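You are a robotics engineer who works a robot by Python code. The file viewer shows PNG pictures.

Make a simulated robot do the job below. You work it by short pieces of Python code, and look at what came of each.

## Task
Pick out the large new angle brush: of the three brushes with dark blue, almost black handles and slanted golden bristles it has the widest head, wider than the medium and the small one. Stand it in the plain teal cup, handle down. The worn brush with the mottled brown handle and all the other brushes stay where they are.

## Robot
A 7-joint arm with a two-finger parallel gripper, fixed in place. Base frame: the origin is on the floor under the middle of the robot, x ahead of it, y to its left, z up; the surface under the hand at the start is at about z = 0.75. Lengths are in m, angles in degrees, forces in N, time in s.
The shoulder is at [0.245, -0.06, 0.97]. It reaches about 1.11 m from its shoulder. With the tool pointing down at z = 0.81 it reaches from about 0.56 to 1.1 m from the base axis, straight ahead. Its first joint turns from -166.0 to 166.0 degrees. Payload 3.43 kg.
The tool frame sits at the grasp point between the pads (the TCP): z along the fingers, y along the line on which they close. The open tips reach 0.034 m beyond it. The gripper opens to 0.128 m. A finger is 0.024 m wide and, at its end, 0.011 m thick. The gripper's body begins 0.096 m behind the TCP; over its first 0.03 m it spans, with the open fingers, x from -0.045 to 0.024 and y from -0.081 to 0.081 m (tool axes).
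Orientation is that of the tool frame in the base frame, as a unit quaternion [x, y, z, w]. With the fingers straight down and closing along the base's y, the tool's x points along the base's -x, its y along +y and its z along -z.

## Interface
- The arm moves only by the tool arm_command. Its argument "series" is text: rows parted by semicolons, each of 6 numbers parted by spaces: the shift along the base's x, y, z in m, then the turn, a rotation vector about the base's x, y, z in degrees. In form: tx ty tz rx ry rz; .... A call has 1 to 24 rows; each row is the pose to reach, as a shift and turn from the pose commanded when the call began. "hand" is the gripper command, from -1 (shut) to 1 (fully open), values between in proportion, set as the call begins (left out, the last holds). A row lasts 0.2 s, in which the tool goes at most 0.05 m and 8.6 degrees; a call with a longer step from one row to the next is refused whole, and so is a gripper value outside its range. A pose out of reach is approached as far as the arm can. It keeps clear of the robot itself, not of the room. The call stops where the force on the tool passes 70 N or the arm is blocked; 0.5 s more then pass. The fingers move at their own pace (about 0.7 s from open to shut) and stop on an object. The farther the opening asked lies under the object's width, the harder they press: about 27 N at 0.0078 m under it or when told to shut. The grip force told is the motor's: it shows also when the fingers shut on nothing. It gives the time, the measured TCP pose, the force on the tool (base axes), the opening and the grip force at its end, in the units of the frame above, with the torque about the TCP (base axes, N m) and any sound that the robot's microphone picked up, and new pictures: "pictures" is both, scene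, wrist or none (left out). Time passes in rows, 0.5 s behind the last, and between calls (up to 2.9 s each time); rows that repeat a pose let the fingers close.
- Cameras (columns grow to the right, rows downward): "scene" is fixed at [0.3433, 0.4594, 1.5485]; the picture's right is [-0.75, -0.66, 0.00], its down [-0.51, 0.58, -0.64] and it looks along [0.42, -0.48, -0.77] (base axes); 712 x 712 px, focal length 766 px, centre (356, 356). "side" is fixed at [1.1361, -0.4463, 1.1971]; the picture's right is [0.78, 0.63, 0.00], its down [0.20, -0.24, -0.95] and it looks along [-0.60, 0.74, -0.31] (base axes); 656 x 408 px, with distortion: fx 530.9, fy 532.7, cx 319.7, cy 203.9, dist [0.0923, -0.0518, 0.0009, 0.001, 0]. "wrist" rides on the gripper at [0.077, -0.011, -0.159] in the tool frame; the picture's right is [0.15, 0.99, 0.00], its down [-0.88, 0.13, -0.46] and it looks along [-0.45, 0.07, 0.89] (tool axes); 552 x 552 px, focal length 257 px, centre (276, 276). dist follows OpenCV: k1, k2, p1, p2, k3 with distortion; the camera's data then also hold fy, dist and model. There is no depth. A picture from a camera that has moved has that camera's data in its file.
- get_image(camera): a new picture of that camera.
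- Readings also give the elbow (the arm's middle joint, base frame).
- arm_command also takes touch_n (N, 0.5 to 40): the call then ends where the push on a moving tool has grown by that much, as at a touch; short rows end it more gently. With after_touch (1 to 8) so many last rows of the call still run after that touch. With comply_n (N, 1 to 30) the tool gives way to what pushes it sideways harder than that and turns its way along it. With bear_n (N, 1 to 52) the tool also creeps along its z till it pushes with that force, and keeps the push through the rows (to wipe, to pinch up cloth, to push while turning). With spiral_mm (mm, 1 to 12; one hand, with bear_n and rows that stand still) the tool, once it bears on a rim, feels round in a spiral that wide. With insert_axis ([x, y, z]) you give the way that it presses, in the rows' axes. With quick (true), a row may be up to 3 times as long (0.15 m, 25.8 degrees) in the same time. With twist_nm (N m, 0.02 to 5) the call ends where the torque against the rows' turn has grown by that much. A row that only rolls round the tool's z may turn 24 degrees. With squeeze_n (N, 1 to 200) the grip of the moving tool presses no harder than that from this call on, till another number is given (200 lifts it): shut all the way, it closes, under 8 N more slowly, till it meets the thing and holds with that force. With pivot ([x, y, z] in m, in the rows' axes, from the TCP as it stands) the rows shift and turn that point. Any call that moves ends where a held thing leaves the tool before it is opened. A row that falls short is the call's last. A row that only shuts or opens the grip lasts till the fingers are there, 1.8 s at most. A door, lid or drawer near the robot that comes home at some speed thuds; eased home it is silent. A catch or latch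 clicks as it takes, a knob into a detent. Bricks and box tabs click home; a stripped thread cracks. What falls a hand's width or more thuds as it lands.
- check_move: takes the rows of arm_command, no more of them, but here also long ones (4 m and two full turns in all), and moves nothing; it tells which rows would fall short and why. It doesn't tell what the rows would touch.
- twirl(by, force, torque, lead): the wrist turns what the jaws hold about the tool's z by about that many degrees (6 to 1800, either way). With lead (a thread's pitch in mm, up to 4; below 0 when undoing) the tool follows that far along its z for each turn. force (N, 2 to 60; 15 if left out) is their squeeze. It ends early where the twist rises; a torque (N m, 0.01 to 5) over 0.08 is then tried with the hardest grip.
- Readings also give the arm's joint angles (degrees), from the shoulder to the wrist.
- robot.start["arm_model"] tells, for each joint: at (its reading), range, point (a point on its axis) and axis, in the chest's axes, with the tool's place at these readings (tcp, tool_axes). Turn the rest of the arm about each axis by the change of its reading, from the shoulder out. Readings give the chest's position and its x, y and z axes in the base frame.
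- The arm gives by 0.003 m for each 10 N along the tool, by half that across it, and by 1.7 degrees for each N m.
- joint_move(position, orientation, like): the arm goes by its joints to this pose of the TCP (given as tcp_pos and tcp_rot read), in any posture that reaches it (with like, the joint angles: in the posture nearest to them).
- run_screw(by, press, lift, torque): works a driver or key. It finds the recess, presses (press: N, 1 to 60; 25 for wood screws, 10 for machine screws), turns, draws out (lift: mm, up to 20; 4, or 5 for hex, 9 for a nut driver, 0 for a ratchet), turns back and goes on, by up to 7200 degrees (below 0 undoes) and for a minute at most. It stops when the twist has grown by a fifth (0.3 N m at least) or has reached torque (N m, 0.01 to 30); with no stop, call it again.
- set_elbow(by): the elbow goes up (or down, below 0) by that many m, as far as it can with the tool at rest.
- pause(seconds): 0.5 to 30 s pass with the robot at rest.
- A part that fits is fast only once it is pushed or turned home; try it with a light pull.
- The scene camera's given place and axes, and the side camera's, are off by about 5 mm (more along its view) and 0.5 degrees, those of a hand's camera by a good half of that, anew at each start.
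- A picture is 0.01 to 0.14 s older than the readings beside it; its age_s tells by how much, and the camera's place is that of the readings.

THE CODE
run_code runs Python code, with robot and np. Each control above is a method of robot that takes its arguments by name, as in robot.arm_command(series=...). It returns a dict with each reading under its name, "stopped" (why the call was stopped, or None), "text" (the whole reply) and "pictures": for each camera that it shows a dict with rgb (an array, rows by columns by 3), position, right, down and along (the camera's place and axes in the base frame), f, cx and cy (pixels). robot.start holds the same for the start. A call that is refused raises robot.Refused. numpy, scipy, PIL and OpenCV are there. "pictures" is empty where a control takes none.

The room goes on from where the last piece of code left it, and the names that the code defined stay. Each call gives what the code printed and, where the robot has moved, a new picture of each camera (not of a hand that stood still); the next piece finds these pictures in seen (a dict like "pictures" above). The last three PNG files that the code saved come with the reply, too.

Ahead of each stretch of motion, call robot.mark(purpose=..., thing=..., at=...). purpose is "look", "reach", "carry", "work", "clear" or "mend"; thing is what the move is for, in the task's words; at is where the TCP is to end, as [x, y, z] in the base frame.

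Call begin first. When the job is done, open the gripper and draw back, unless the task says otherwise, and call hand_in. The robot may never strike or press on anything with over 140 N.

Request:
begin()

```text
The code runs in /workdir/runs/start0.
clock: 0.0
tcp_pos: [0.6033, -0.0648, 1.1005]
tcp_rot: [0.0, 1.0, 0.0, 0.0]
contact_force: [0.5, 0.6, 0.3]
torque: [0.01, -0.01, 0.02]
finger_gap: 0.1279
finger_force: 0.1
joint angles: [-1.1, -12.9, -1.4, 117.7, 1.2, 74.5, -1.3]
elbow: [0.1849, -0.062, 1.4225]
chest position: [0.2589, -0.0001, 0.9668]
chest axes: [[0.9999, -0.0003, -0.0137], [0.0003, 1.0, 0.0], [0.0137, 0.0, 0.9999]]
at 0 s; pictures: scene, wrist, side
```

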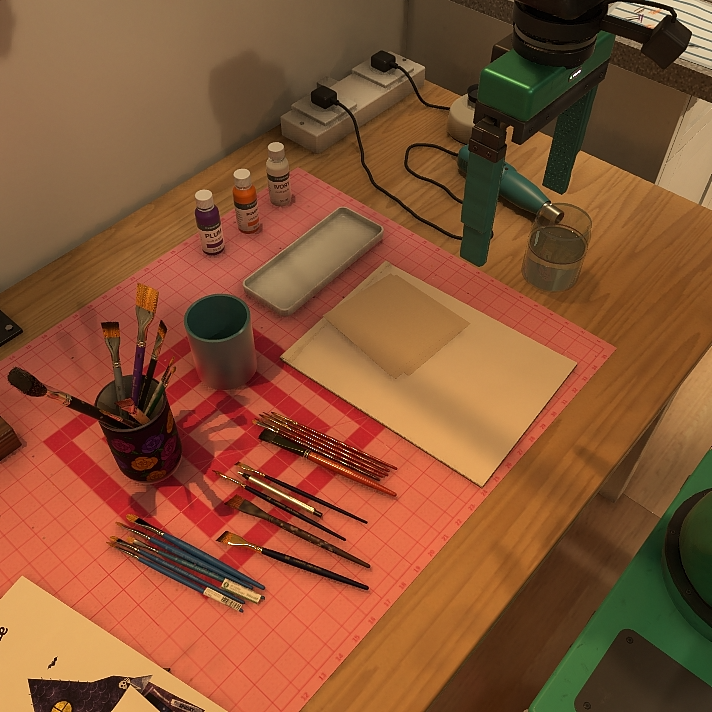

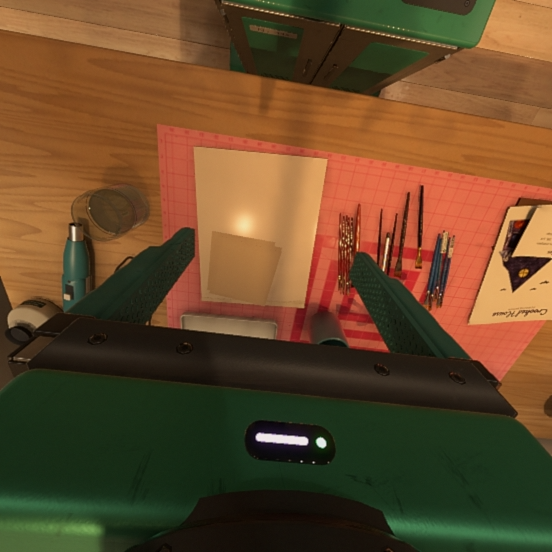

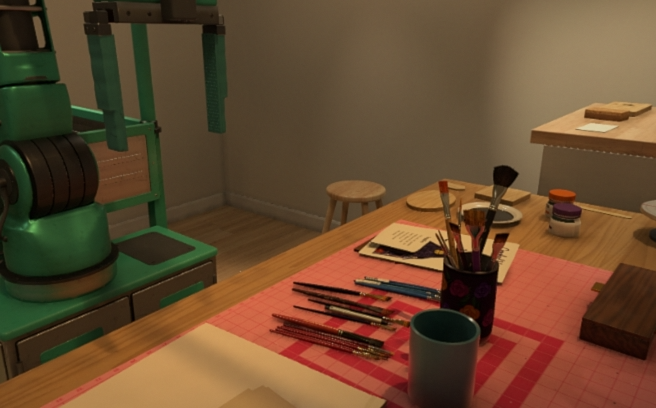

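```python
from PIL import Image
import cv2
print(robot.start.keys())
P=robot.start['pictures']
for k,v in P.items():
    print(k,{a:(b if a!='rgb' else b.shape) for a,b in v.items()})
def crop(rgb,box,s,name):
    im=Image.fromarray(rgb).crop(box); im=im.resize((int(im.width*s),int(im.height*s)),Image.BICUBIC); im.save(name)
crop(P['scene']['rgb'],(190,390,420,620),5,'a.png')
crop(P['wrist']['rgb'],(320,170,470,320),7,'b.png')
crop(P['side']['rgb'],(255,255,455,385),6,'c.png')
print(robot.start['arm_model'])
```

```text
dict_keys(['stopped', 'text', 'clock', 'tcp_pos', 'tcp_rot', 'contact_force', 'torque', 'finger_gap', 'finger_force', 'joint angles', 'elbow', 'chest position', 'chest axes', 'pictures', 'arm_model'])
scene {'position': array([0.3433, 0.4594, 1.5485]), 'right': array([-0.7502, -0.6612,  0.    ]), 'down': array([-0.5085,  0.5769, -0.6392]), 'along': array([ 0.4227, -0.4795, -0.769 ]), 'f': 766.3, 'cx': 356.0, 'cy': 356.0, 'age_s': 0.036, 'rgb': (712, 712, 3)}
wrist {'position': array([ 0.5268, -0.0757,  1.2602]), 'right': array([-1.455e-01,  9.893e-01,  3.000e-04]), 'down': array([0.8815, 0.1295, 0.454 ]), 'along': array([ 0.4492,  0.0663, -0.8909]), 'f': 257.4, 'cx': 276.0, 'cy': 276.0, 'age_s': 0.041, 'rgb': (552, 552, 3)}
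side {'position': array([ 1.1361, -0.4463,  1.1971]), 'right': array([0.7779, 0.6283, 0.    ]), 'down': array([ 0.1956, -0.2421, -0.9503]), 'along': array([-0.5971,  0.7393, -0.3113]), 'f': 530.9, 'cx': 319.7, 'cy': 203.9, 'fy': 532.7, 'dist': array([ 0.0923, -0.0518,  0.0009,  0.001 ,  0.    ]), 'model': 'radial', 'age_s': 0.022, 'rgb': (408, 656, 3)}
{'at': [-1.09, -12.88, -1.36, 117.69, 1.16, 74.47, -1.35], 'range': [[-164.0, 164.0], [-84.0, 118.0], [-147.0, 147.0], [2.0, 147.0], [-84.0, 84.0], [-115.0, 115.0], [-172.0, 172.0]], 'point': [[-0.0112, -0.06, -0.1465], [-0.0133, -0.06, 0.0035], [-0.0456, -0.0606, 0.1363], [-0.0807, -0.0621, 0.4561], [0.2378, -0.0633, 0.4192], [0.3215, -0.0652, 0.3983], [0.3233, -0.0653, 0.3284]], 'axis': [[0.0137, 0.0, -0.9999], [-0.019, 0.9998, -0.0003], [-0.2361, -0.0042, 0.9717], [0.0042, 1.0, 0.0053], [-0.2424, 0.0062, -0.9702], [0.0239, 0.9997, 0.0004], [0.0262, -0.0002, -0.9997]], 'slides': [False, False, False, False, False, False, False], 'tcp': [0.328, -0.0653, 0.1474], 'tool_axes': [[-0.9997, 0.0004, -0.0262], [0.0004, 1.0, -0.0002], [0.0262, -0.0002, -0.9997]]}
at 0 s; pictures: a.png, b.png, c.png
```

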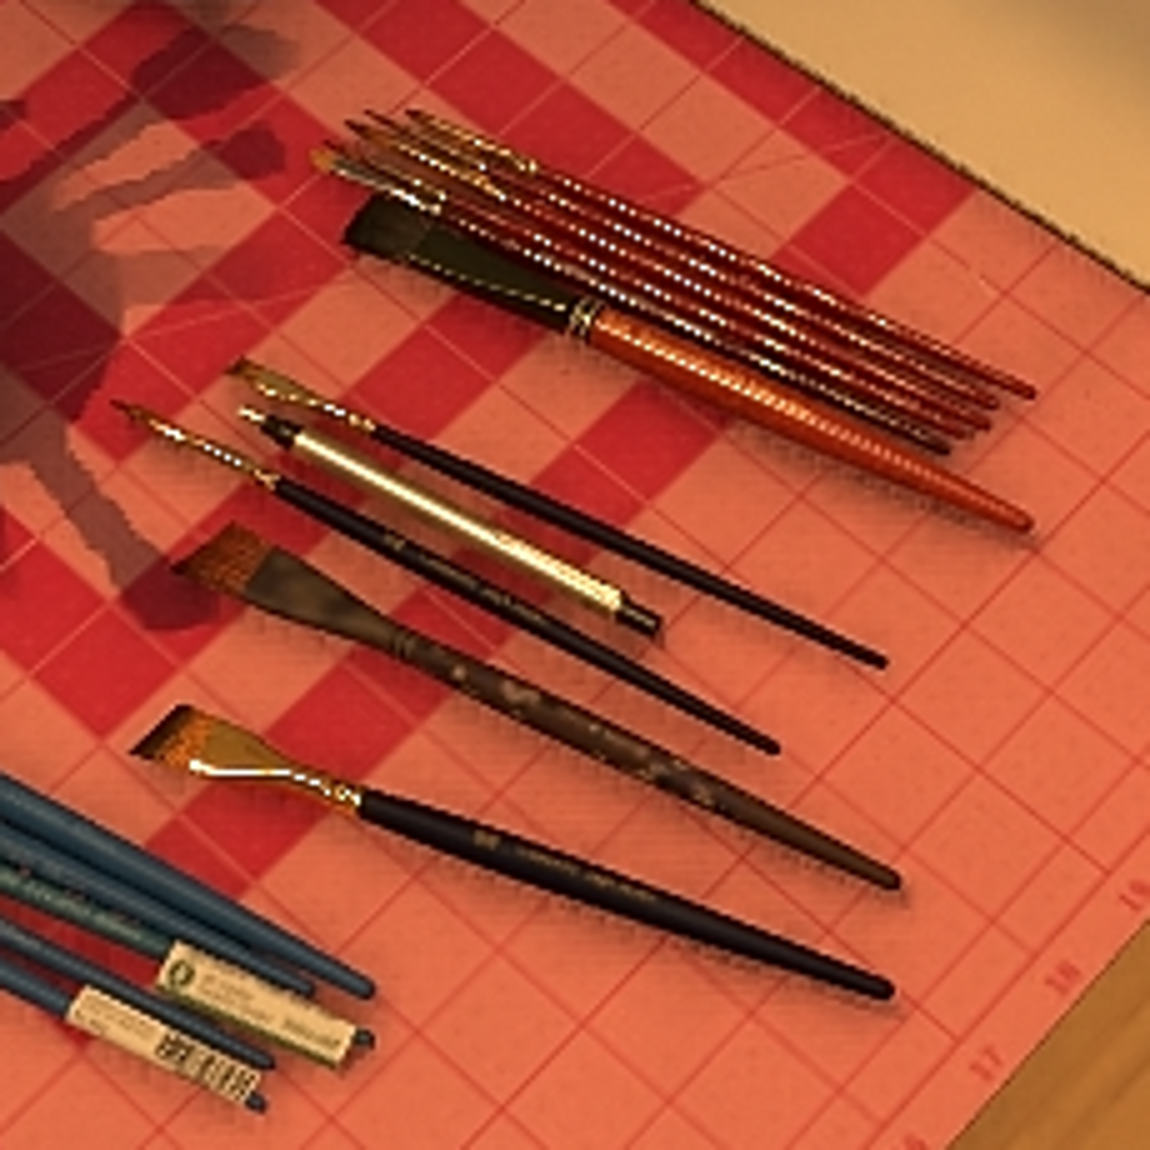

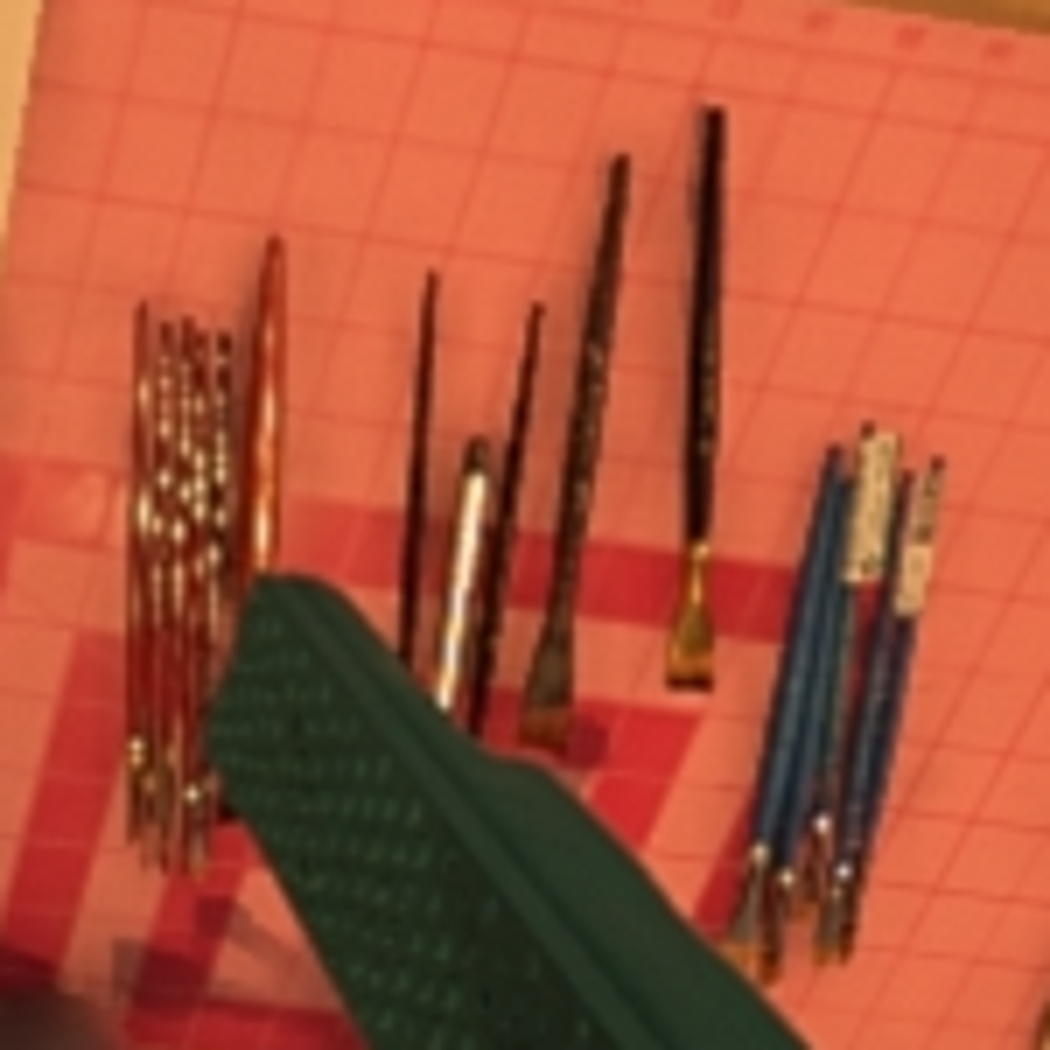

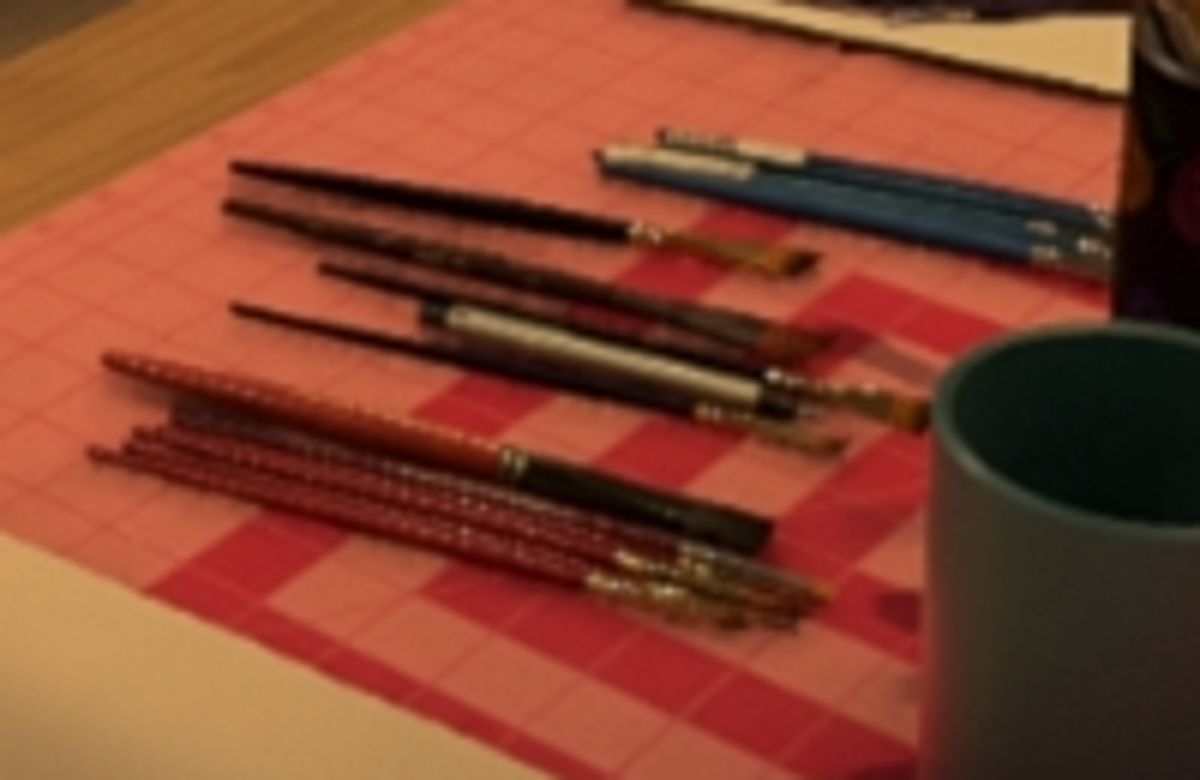

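```python
def ray(c,u,v):
    if 'dist' in c:
        K=np.array([[c['f'],0,c['cx']],[0,c['fy'],c['cy']],[0,0,1.]])
        x,y=cv2.undistortPoints(np.array([[[u,v]]],float),K,np.array(c['dist']))[0,0]
    else:
        x,y=(u-c['cx'])/c['f'],(v-c['cy'])/c['f']
    d=c['along']+x*c['right']+y*c['down']; return np.array(c['position']),d/np.linalg.norm(d)
def onz(c,u,v,z):
    o,d=ray(c,u,v); return o+d*(z-o[2])/d[2]
def tri(*obs):
    A=np.zeros((3,3));b=np.zeros(3);R=[]
    for c,u,v in obs:
        o,d=ray(c,u,v);M=np.eye(3)-np.outer(d,d);A+=M;b+=M@o;R.append((o,M))
    p=np.linalg.solve(A,b); return p,[round(float(np.linalg.norm(M@(p-o))),4) for o,M in R]
def proj(c,p):
    q=np.array(p)-c['position']; x,y,z=q@c['right'],q@c['down'],q@c['along']
    if 'dist' in c:
        K=np.array([[c['f'],0,c['cx']],[0,c['fy'],c['cy']],[0,0,1.]])
        return cv2.projectPoints(np.array([[x,y,z]]),np.zeros(3),np.zeros(3),K,np.array(c['dist']))[0][0,0]
    return np.array([c['cx']+c['f']*x/z,c['cy']+c['f']*y/z])
np.set_printoptions(precision=4,suppress=True)
S,W,D=P['scene'],P['wrist'],P['side']
s=lambda x,y:(S,190+x/5,390+y/5)
w=lambda x,y:(W,320+x/7,170+y/7)
d=lambda x,y:(D,255+x/6,255+y/6)
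for n,o in dict(end=(s(893,992),w(714,105),d(230,165)),ferr=(s(360,800),w(698,542),d(630,232)),tip=(s(155,730),w(690,690),d(808,265)),worn_end=(s(900,884),w(622,155),d(222,205)),med_end=(s(780,750),w(538,303),d(318,267)),small_end=(s(888,664),w(433,270),d(230,307)),orange_end=(s(1032,525),w(275,237),d(102,357))).items():
    print(n,tri(*o),[onz(*q,0.755) for q in o])
crop(S['rgb'],(160,270,290,410),7,'a.png')
crop(D['rgb'],(390,280,520,408),7,'b.png')
crop(S['rgb'],(0,260,220,500),5,'c.png')
```

```text
end (array([0.5525, 0.2009, 0.7622]), [0.0008, 0.001, 0.0008]) [array([0.5544, 0.1995, 0.755 ]), array([0.5532, 0.2038, 0.755 ]), array([0.5414, 0.2127, 0.755 ])]
ferr (array([0.6694, 0.245 , 0.7612]), [0.0011, 0.0007, 0.0013]) [array([0.6723, 0.2443, 0.755 ]), array([0.6718, 0.2487, 0.755 ]), array([0.6615, 0.2543, 0.755 ])]
tip (array([0.717 , 0.2634, 0.759 ]), [0.0006, 0.0005, 0.0005]) [array([0.7192, 0.263 , 0.755 ]), array([0.7186, 0.2656, 0.755 ]), array([0.7124, 0.2703, 0.755 ])]
worn_end (array([0.5676, 0.1813, 0.7619]), [0.0009, 0.001, 0.001]) [array([0.5693, 0.1798, 0.755 ]), array([0.5691, 0.1844, 0.755 ]), array([0.5571, 0.1915, 0.755 ])]
med_end (array([0.6094, 0.1745, 0.7589]), [0.0005, 0.0007, 0.0004]) [array([0.6103, 0.1735, 0.755 ]), array([0.6106, 0.1762, 0.755 ]), array([0.604 , 0.1804, 0.755 ])]
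small_end (array([0.6049, 0.1424, 0.7588]), [0.0005, 0.0006, 0.0007]) [array([0.606 , 0.1414, 0.755 ]), array([0.6061, 0.1441, 0.755 ]), array([0.5997, 0.1472, 0.755 ])]
orange_end (array([0.6017, 0.0952, 0.7632]), [0.0006, 0.0008, 0.0009]) [array([0.6042, 0.092 , 0.755 ]), array([0.6037, 0.098 , 0.755 ]), array([0.5907, 0.105 , 0.755 ])]
at 0 s; pictures: a.png, b.png, c.png
```

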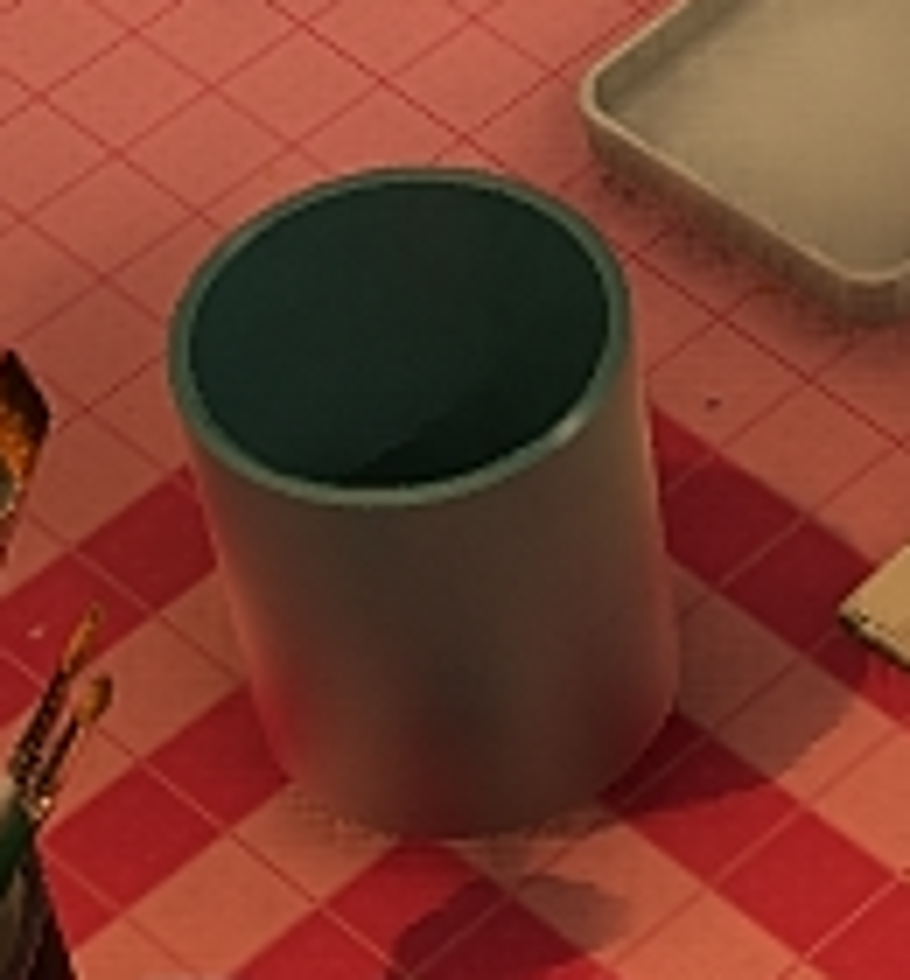

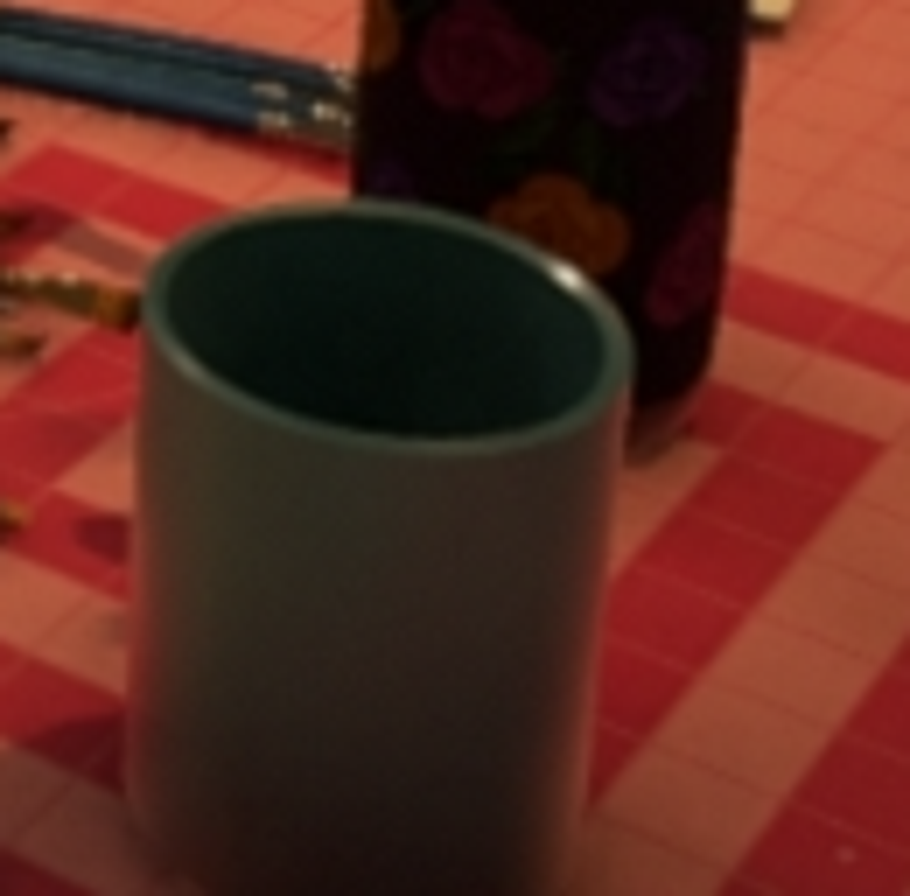

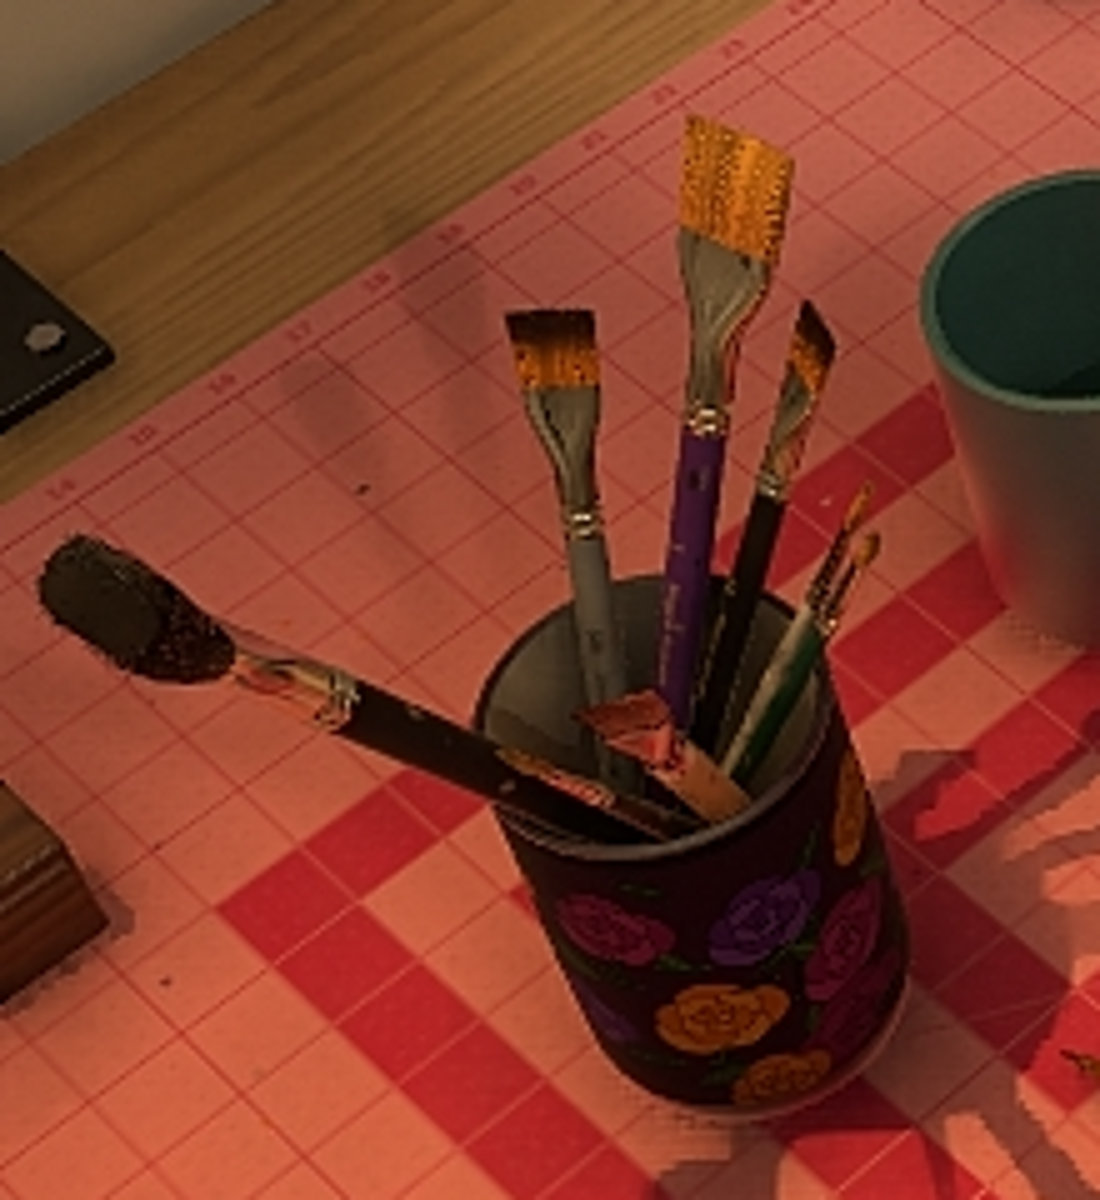

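```python
from scipy.optimize import least_squares
rs=[(168,360),(190,272),(260,207),(340,175),(420,165),(520,180),(595,225),(632,310),(605,400),(540,460),(460,495),(370,507),(280,490),(205,440)]
rd=[(140,300),(175,245),(250,210),(350,198),(450,210),(550,250),(615,305),(634,360),(600,415),(540,443),(450,455),(350,445),(250,410),(175,360)]
def res(p):
    r=[]
    for x,y in rs: r.append(np.linalg.norm(onz(S,160+x/7,270+y/7,p[2])[:2]-p[:2])-p[3])
    for x,y in rd: r.append(np.linalg.norm(onz(D,390+x/7,280+y/7,p[2])[:2]-p[:2])-p[3])
    return r
f=least_squares(res,[0.85,0.1,0.85,0.04]);print(f.x,np.abs(f.fun).max())
cup=f.x
print('cup bottom front',onz(S,160+440/7,270+840/7,0.756))
crop(D['rgb'],(420,155,540,345),6,'b.png')
# head widths
for n,a,b in [('large',(190,705),(160,762)),('large ferrule',(222,718),(190,770)),('worn',(268,545),(240,597)),('small',(255,365),(245,385))]:
    print(n,np.linalg.norm(onz(*s(*a),0.76)-onz(*s(*b),0.76)))
for n,a,b in [('handle thick',(470,815),(458,855)),('handle near ferr',(372,790),(362,817)),('end',(880,978),(873,997))]:
    print(n,np.linalg.norm(onz(*s(*a),0.76)-onz(*s(*b),0.76)))
for n,a in dict(blue_end=(372,992),blue_mid=(0,778),label_end=(372,1040),worn_ferr=(400,643),worn_tip=(205,548),worn_end=(900,884)).items(): print(n,onz(*s(*a),0.76))
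```

```text
[0.8942 0.0939 0.8552 0.041 ] 0.0017759806954317087
cup bottom front [0.8706 0.1224 0.756 ]
large 0.014808705176399458
large ferrule 0.013887284967793637
worn 0.014389199649428785
small 0.005866569964344718
handle thick 0.009606562648611981
handle near ferr 0.006630231291510406
end 0.00449251490924367
blue_end [0.6366 0.2747 0.76  ]
blue_mid [0.734  0.2948 0.76  ]
label_end [0.629  0.2821 0.76  ]
worn_ferr [0.6911 0.2128 0.76  ]
worn_tip [0.7423 0.2256 0.76  ]
worn_end [0.5679 0.1816 0.76  ]
at 0 s; pictures: b.png
```

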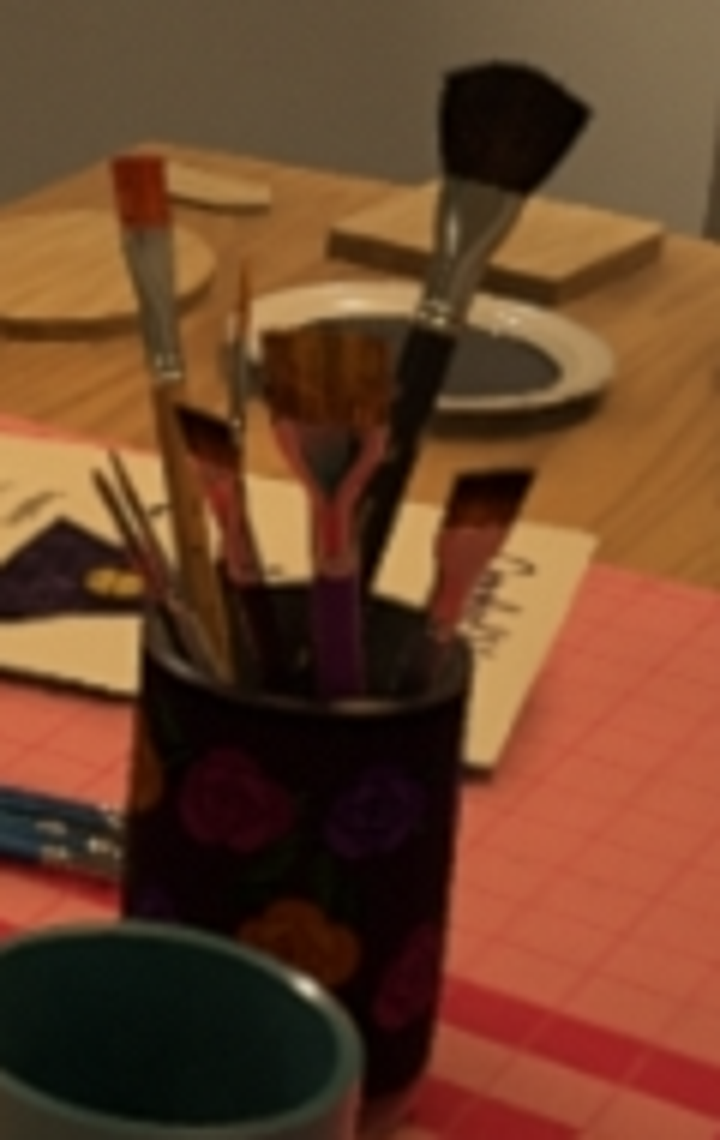

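```python
s2=lambda x,y:(S,x/5,260+y/5)
d2=lambda x,y:(D,420+x/6,155+y/6)
obs={}
for n,o in dict(mop=(s2(60,560),d2(515,70)),purple=(s2(740,135),d2(325,325)),grey=(s2(550,312),d2(495,470)),angle=(s2(808,300),d2(180,402)),red=(s2(620,700),d2(137,155)),thin=(s2(868,487),d2(97,470)),cupc=(s2(652,715),d2(308,650))).items():
    obs[n]=tri(*o)[0];print(n,tri(*o))
print('angle width', tri(s2(808,300),d2(180,402))[0]-tri(s2(835,345),d2(238,428))[0])
print('medium head',tri(s(115,405),d(925,400)),tri(s(135,415),d(922,430)))
# ortho view of table from the scene camera
def ortho(c,z,x0,x1,y0,y1,res,name):
    xs=np.arange(x1,x0,-res);ys=np.arange(y1,y0,-res)
    X,Y=np.meshgrid(xs,ys,indexing='ij');Q=np.stack([X,Y,np.full_like(X,z)],-1)-c['position']
    zc=Q@c['along'];u=c['cx']+c['f']*(Q@c['right'])/zc-.5;v=c['cy']+c['f']*(Q@c['down'])/zc-.5
    im=cv2.remap(c['rgb'],u.astype('f4'),v.astype('f4'),cv2.INTER_CUBIC)
    for x in np.arange(np.ceil(x0/.02)*.02,x1,.02):
        r=int(round((x1-x)/res));cv2.line(im,(0,r),(12,r),(255,255,255));cv2.putText(im,'%.2f'%x,(14,r+4),0,.4,(255,255,255))
    for y in np.arange(np.ceil(y0/.02)*.02,y1,.02):
        r=int(round((y1-y)/res));cv2.line(im,(r,0),(r,12),(255,255,255));cv2.putText(im,'%.2f'%y,(r-14,24),0,.4,(255,255,255))
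    Image.fromarray(im).save(name);return im
ortho(S,0.761,0.52,0.78,0.12,0.34,0.00025,'a.png');
```

```text
mop (array([0.8635, 0.3392, 1.0011]), [0.003, 0.003])
purple (array([0.8831, 0.1777, 0.9785]), [0.0011, 0.0011])
grey (array([0.9078, 0.2192, 0.9395]), [0.0007, 0.0007])
angle (array([0.8527, 0.1857, 0.9536]), [0.003, 0.003])
red (array([0.7864, 0.2848, 0.9753]), [0.0015, 0.0015])
thin (array([0.8263, 0.1993, 0.9263]), [0.0019, 0.0019])
cupc (array([0.8574, 0.2505, 0.8709]), [0.0006, 0.0006])
angle width [-0.0039 -0.0029  0.0095]
medium head (array([0.7834, 0.2143, 0.7639]), [0.0012, 0.0012]) (array([0.7832, 0.2112, 0.7563]), [0.0, 0.0])
at 0 s; pictures: a.png
```

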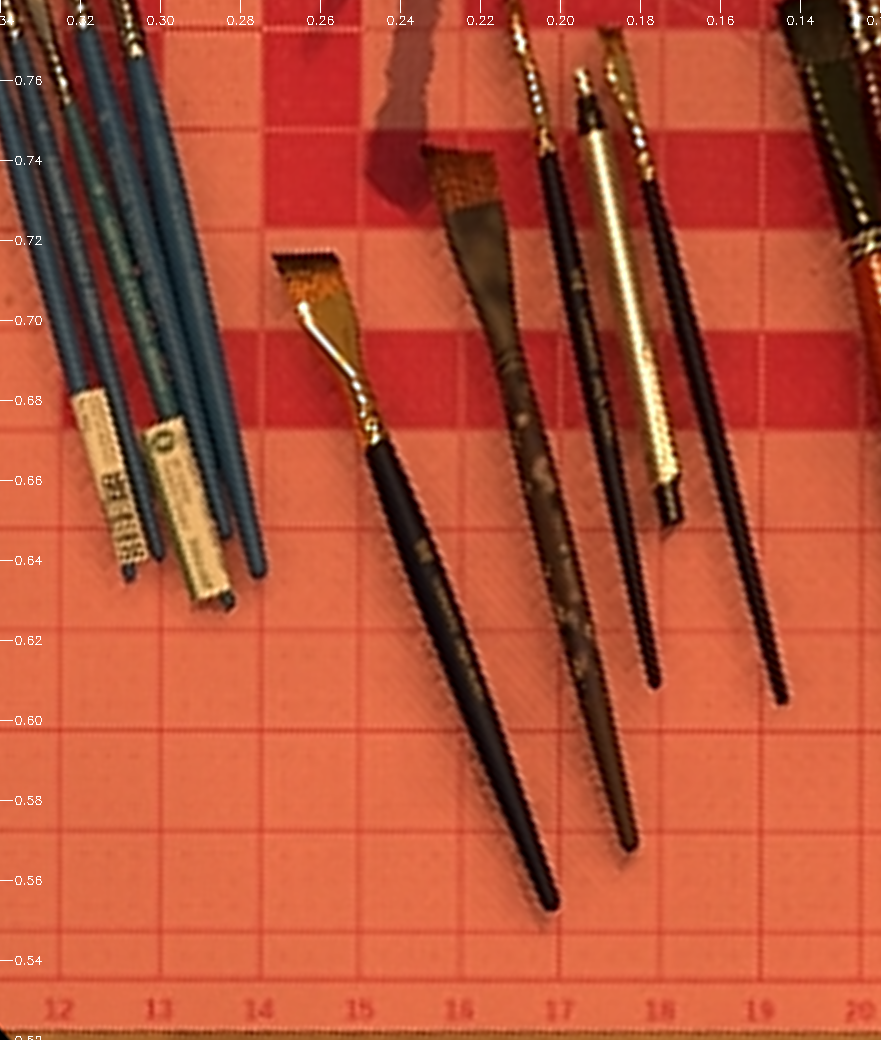

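```python
from scipy.spatial.transform import Rotation as Rot
crop(S['rgb'],(440,0,712,280),4,'a.png')
crop(D['rgb'],(70,0,250,170),6,'b.png')
E=np.array([0.5525,0.2015,0.7605]);T=np.array([0.717,0.2634,0.7605]);b=(T-E)/np.linalg.norm(T-E);yaw=np.degrees(np.arctan2(b[1],b[0]));n=np.array([-b[1],b[0],0])
print(b,yaw,np.linalg.norm(T-E))
from scipy.ndimage import map_coordinates
for sv in np.arange(0.01,0.126,0.008):
    ts=np.arange(-0.009,0.009,0.0001)
    uv=np.array([proj(S,E+sv*b+t*n) for t in ts])-.5
    r=map_coordinates(S['rgb'][...,0].astype(float),[uv[:,1],uv[:,0]],order=1)
    k=np.where(r<115)[0]; print(round(sv,3),round(ts[k[-1]]-ts[k[0]],4),round((ts[k[-1]]+ts[k[0]])/2,4))
cmd_p=np.array(robot.start['tcp_pos'],float);cmd_R=Rot.from_quat(robot.start['tcp_rot'])
R0=Rot.from_quat([0,1,0,0])
def series(poses):
    return '; '.join(' '.join('%.5f'%x for x in np.r_[p-cmd_p,(R*cmd_R.inv()).as_rotvec(degrees=True)]) for p,R in poses)
Rg=Rot.from_euler('z',yaw,degrees=True)*R0
G=E+0.107*b
Rf=Rot.from_rotvec(-n*63,degrees=True)*Rg
print(Rf.as_matrix())
r=robot.check_move(series=series([(np.r_[G[:2],0.85],Rg),(np.r_[G[:2],0.79],Rg),(np.r_[G[:2],0.87],Rg),(np.array([0.89,0.094,0.99]),Rf),(np.array([0.89,0.094,0.87]),Rf),(np.array([0.80,0.06,0.97]),Rf)]))
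print(r['text'])
```

```text
[0.9359 0.3522 0.    ] 20.62090689872298 0.17576080336639338
0.01 0.0057 0.0001
0.018 0.006 0.0003
0.026 0.0068 0.0002
0.034 0.0074 0.0002
0.042 0.0082 0.0004
0.05 0.0086 0.0004
0.058 0.0087 0.0002
0.066 0.0091 0.0003
0.074 0.0093 0.0002
0.082 0.0092 0.0003
0.09 0.0097 0.0003
0.098 0.0091 0.0004
0.106 0.0089 0.0004
0.114 0.0084 0.0003
0.122 0.0076 0.0004
[[-0.4249 -0.3522  0.8339]
 [-0.1599  0.9359  0.3138]
 [-0.891   0.     -0.454 ]]
every row is in reach
at 0 s; pictures: scene, wrist, side, a.png, b.png
```

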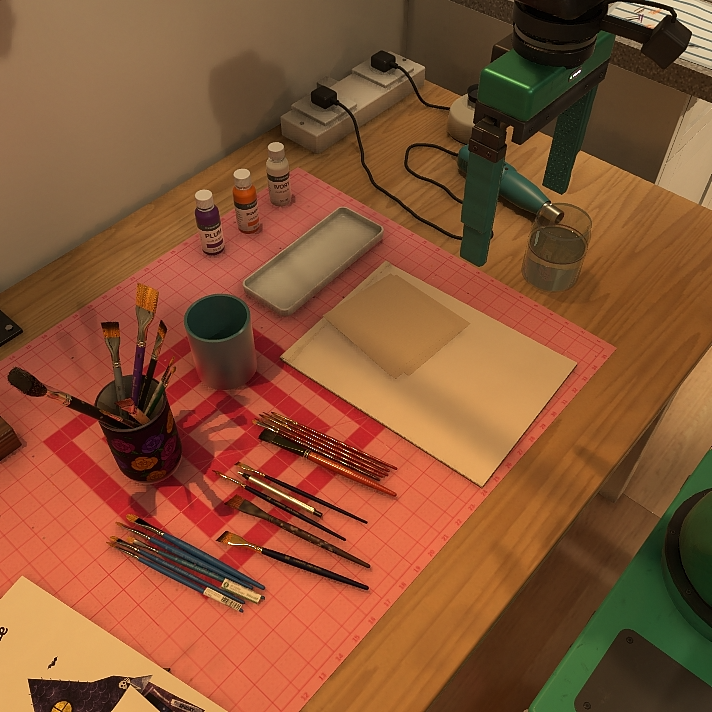

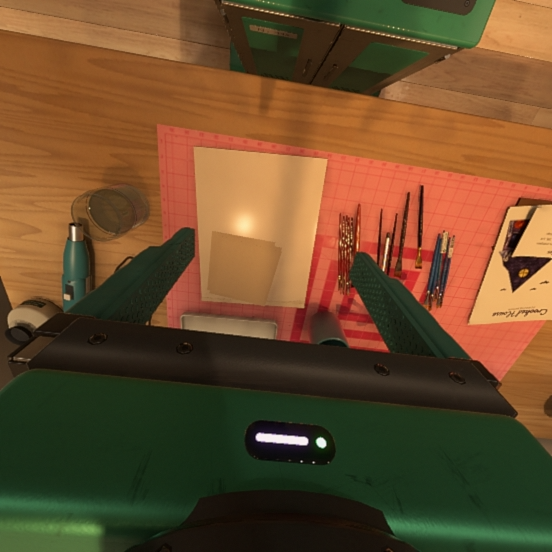

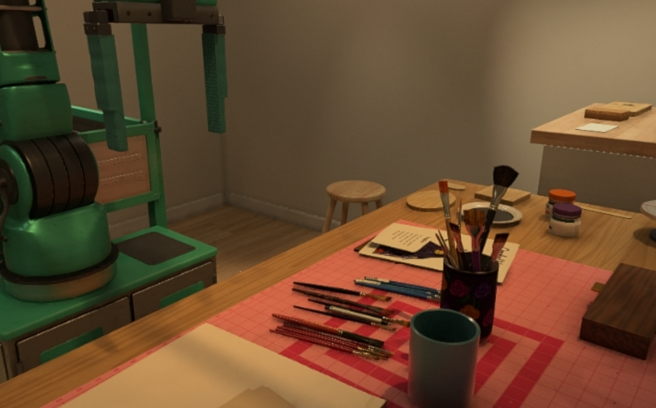

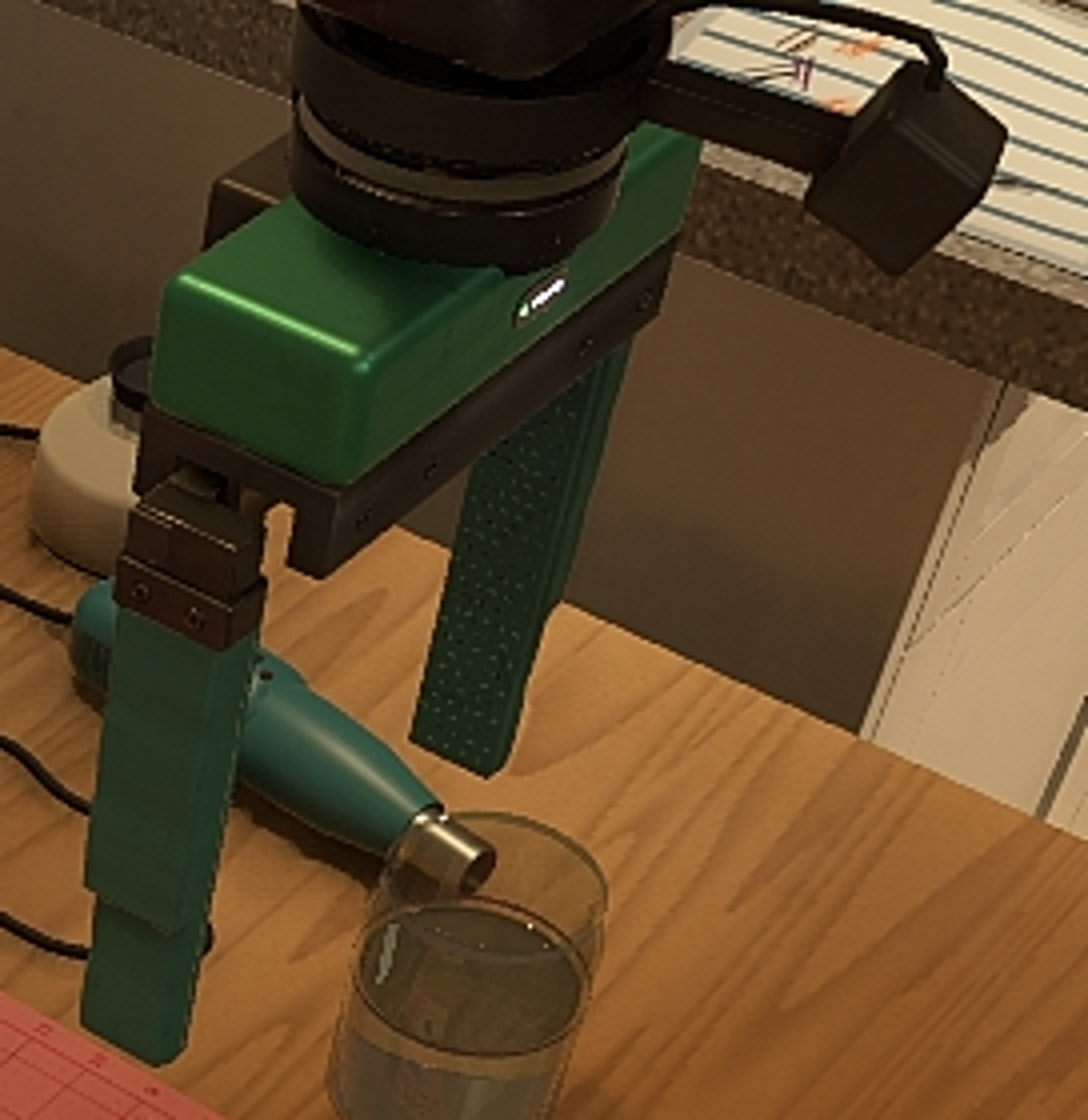

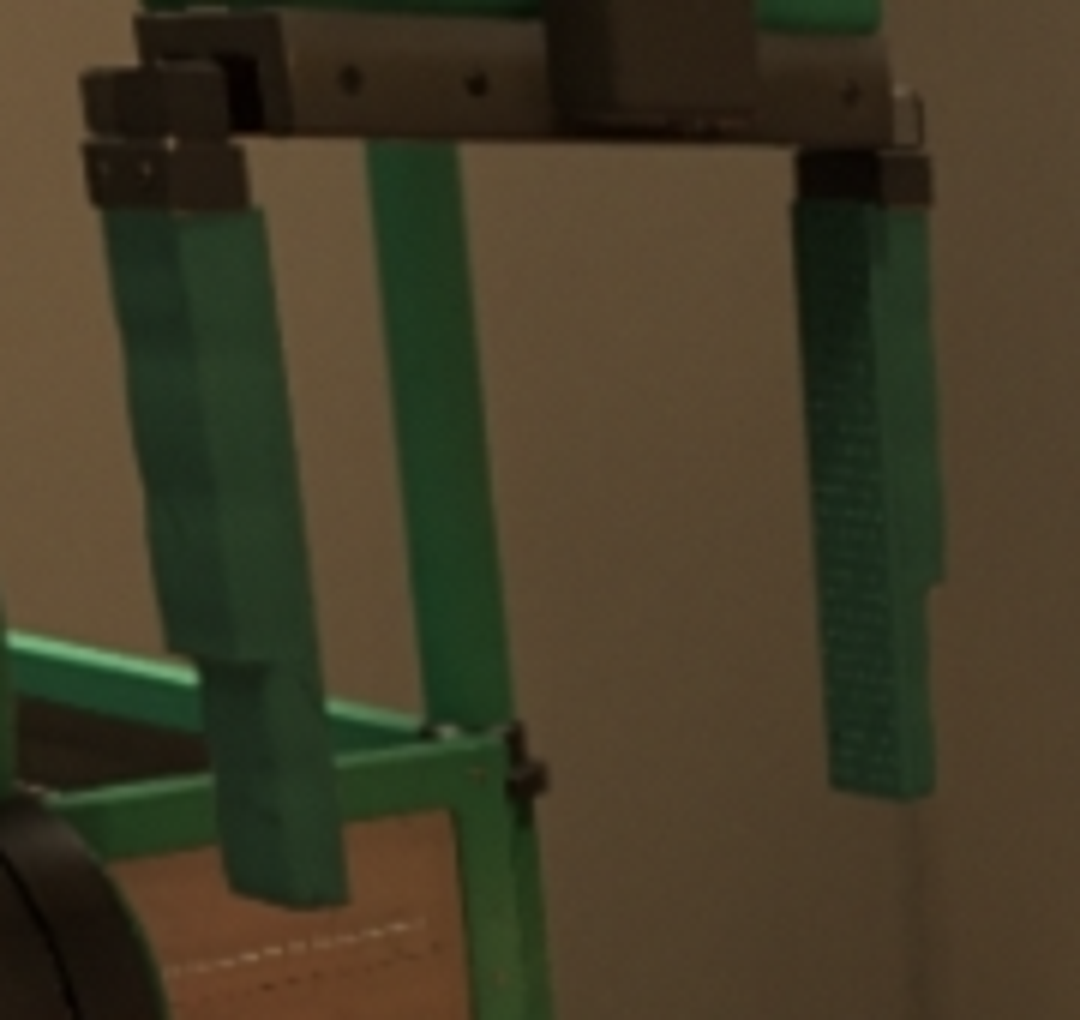

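```python
from scipy.spatial.transform import Slerp
from math import comb
def ease(t): return 0.5-0.5*np.cos(np.pi*t)
def bez(pts,t):
    m=len(pts)-1; return sum(comb(m,i)*(1-t)**(m-i)*t**i*np.array(p) for i,p in enumerate(pts))
def path(ctrl,Rend,N,r0=0.,r1=1.):
    pts=[cmd_p]+list(ctrl); tt=np.linspace(0,1,400); C=np.array([bez(pts,t) for t in tt])
    L=np.r_[0,np.cumsum(np.linalg.norm(np.diff(C,axis=0),axis=1))]; sl=Slerp([0,1],Rot.concatenate([cmd_R,Rend])); out=[]
    for i in range(1,N+1):
        t=np.interp(ease(i/N)*L[-1],L,tt); out.append((bez(pts,t),sl(ease(np.clip((i/N-r0)/(r1-r0),0,1)))))
    return out
def steps(poses):
    pp=[(cmd_p,cmd_R)]+poses
    return max(np.linalg.norm(a[0]-c[0]) for a,c in zip(pp,pp[1:])),max(np.degrees((a[1]*c[1].inv()).magnitude()) for a,c in zip(pp,pp[1:]))
def go(poses,**k):
    global cmd_p,cmd_R
    r=robot.arm_command(series=series(poses),**k)
    if r['stopped']: cmd_p=np.array(r['tcp_pos'],float);cmd_R=Rot.from_quat(r['tcp_rot'])
    else: cmd_p,cmd_R=poses[-1]
    print(r['text']);return r
G=E+0.110*b
pre=np.r_[G[:2],0.825]
ps=path([np.r_[G[:2],1.02],pre],Rg,16,0,0.8);print(steps(ps))
robot.mark(purpose='reach',thing='large new angle brush',at=[G[0],G[1],0.79])
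r=go(ps,hand=-0.58)
```

```text
(np.float64(0.0437009560634398), np.float64(2.523458889082201))
clock: 4.2
tcp_pos: [0.6548, 0.24, 0.8257]
tcp_rot: [-0.179, 0.984, 0.0, -0.001]
contact_force: [-0.2, 0.0, 1.2]
torque: [-0.04, -0.06, 0.0]
finger_gap: 0.0263
finger_force: 0.0
joint angles: [-24.7, 23.0, 16.7, 119.0, 8.8, 38.0, 14.1]
elbow: [0.4379, 0.0423, 1.3739]
joints allow a turn about the tool's z of: [160.0, -190.0]
chest position: [0.2589, -0.0001, 0.9668]
chest axes: [[0.9999, -0.0002, -0.0137], [0.0002, 1.0, 0.0], [0.0137, 0.0, 0.9999]]
at 4 s; pictures: scene, wrist, side
```

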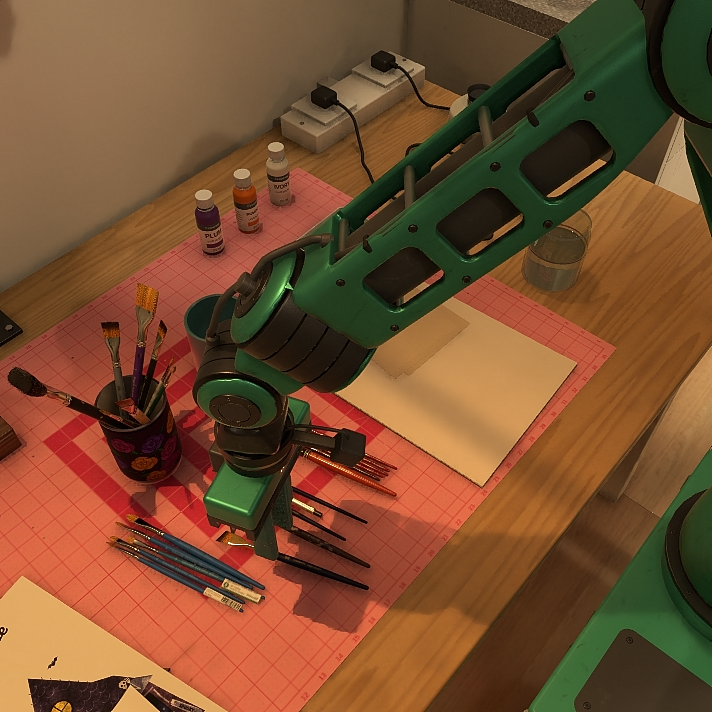

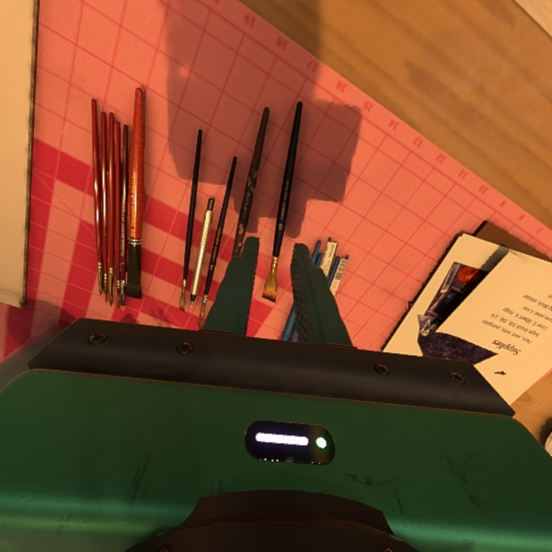

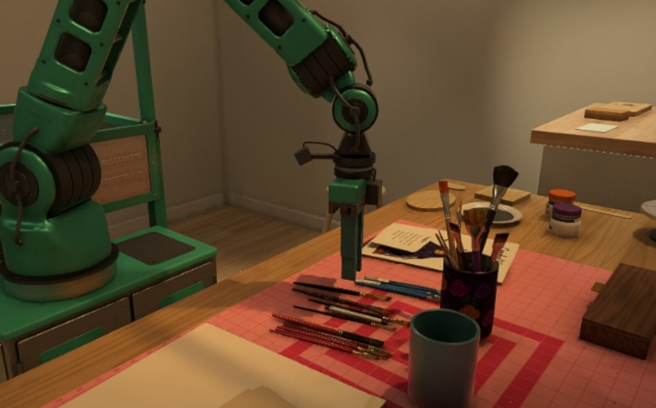

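```python
W2,S2,D2=seen['wrist'],seen['scene'],seen['side']
tp=np.array(r['tcp_pos']);tR=Rot.from_quat(r['tcp_rot'])
def over(c,box,sc,pts,name):
    im=Image.fromarray(c['rgb']).crop(box); im=np.array(im.resize((int(im.width*sc),int(im.height*sc)),Image.BICUBIC))
    im=(255*(im/255.)**0.75).astype('u1')
    for p in pts:
        u=(proj(c,p)-box[:2])*sc; cv2.circle(im,(int(u[0]),int(u[1])),3,(0,255,255),-1)
    Image.fromarray(im).save(name)
def tips(tp,tR,g): return [tp+tR.apply([x,sg*y,0.034]) for x in(-.012,.012) for sg in(-1,1) for y in (g/2,g/2+.011)]
pts=tips(tp,tR,r['finger_gap'])+[E,T,G]
over(W2,(160,85,380,335),4.5,pts,'a.png')
over(D2,(280,230,420,340),8,pts,'b.png')
over(S2,(205,480,385,610),6,pts,'c.png')
```

```text
at 4 s; pictures: a.png, b.png, c.png
```

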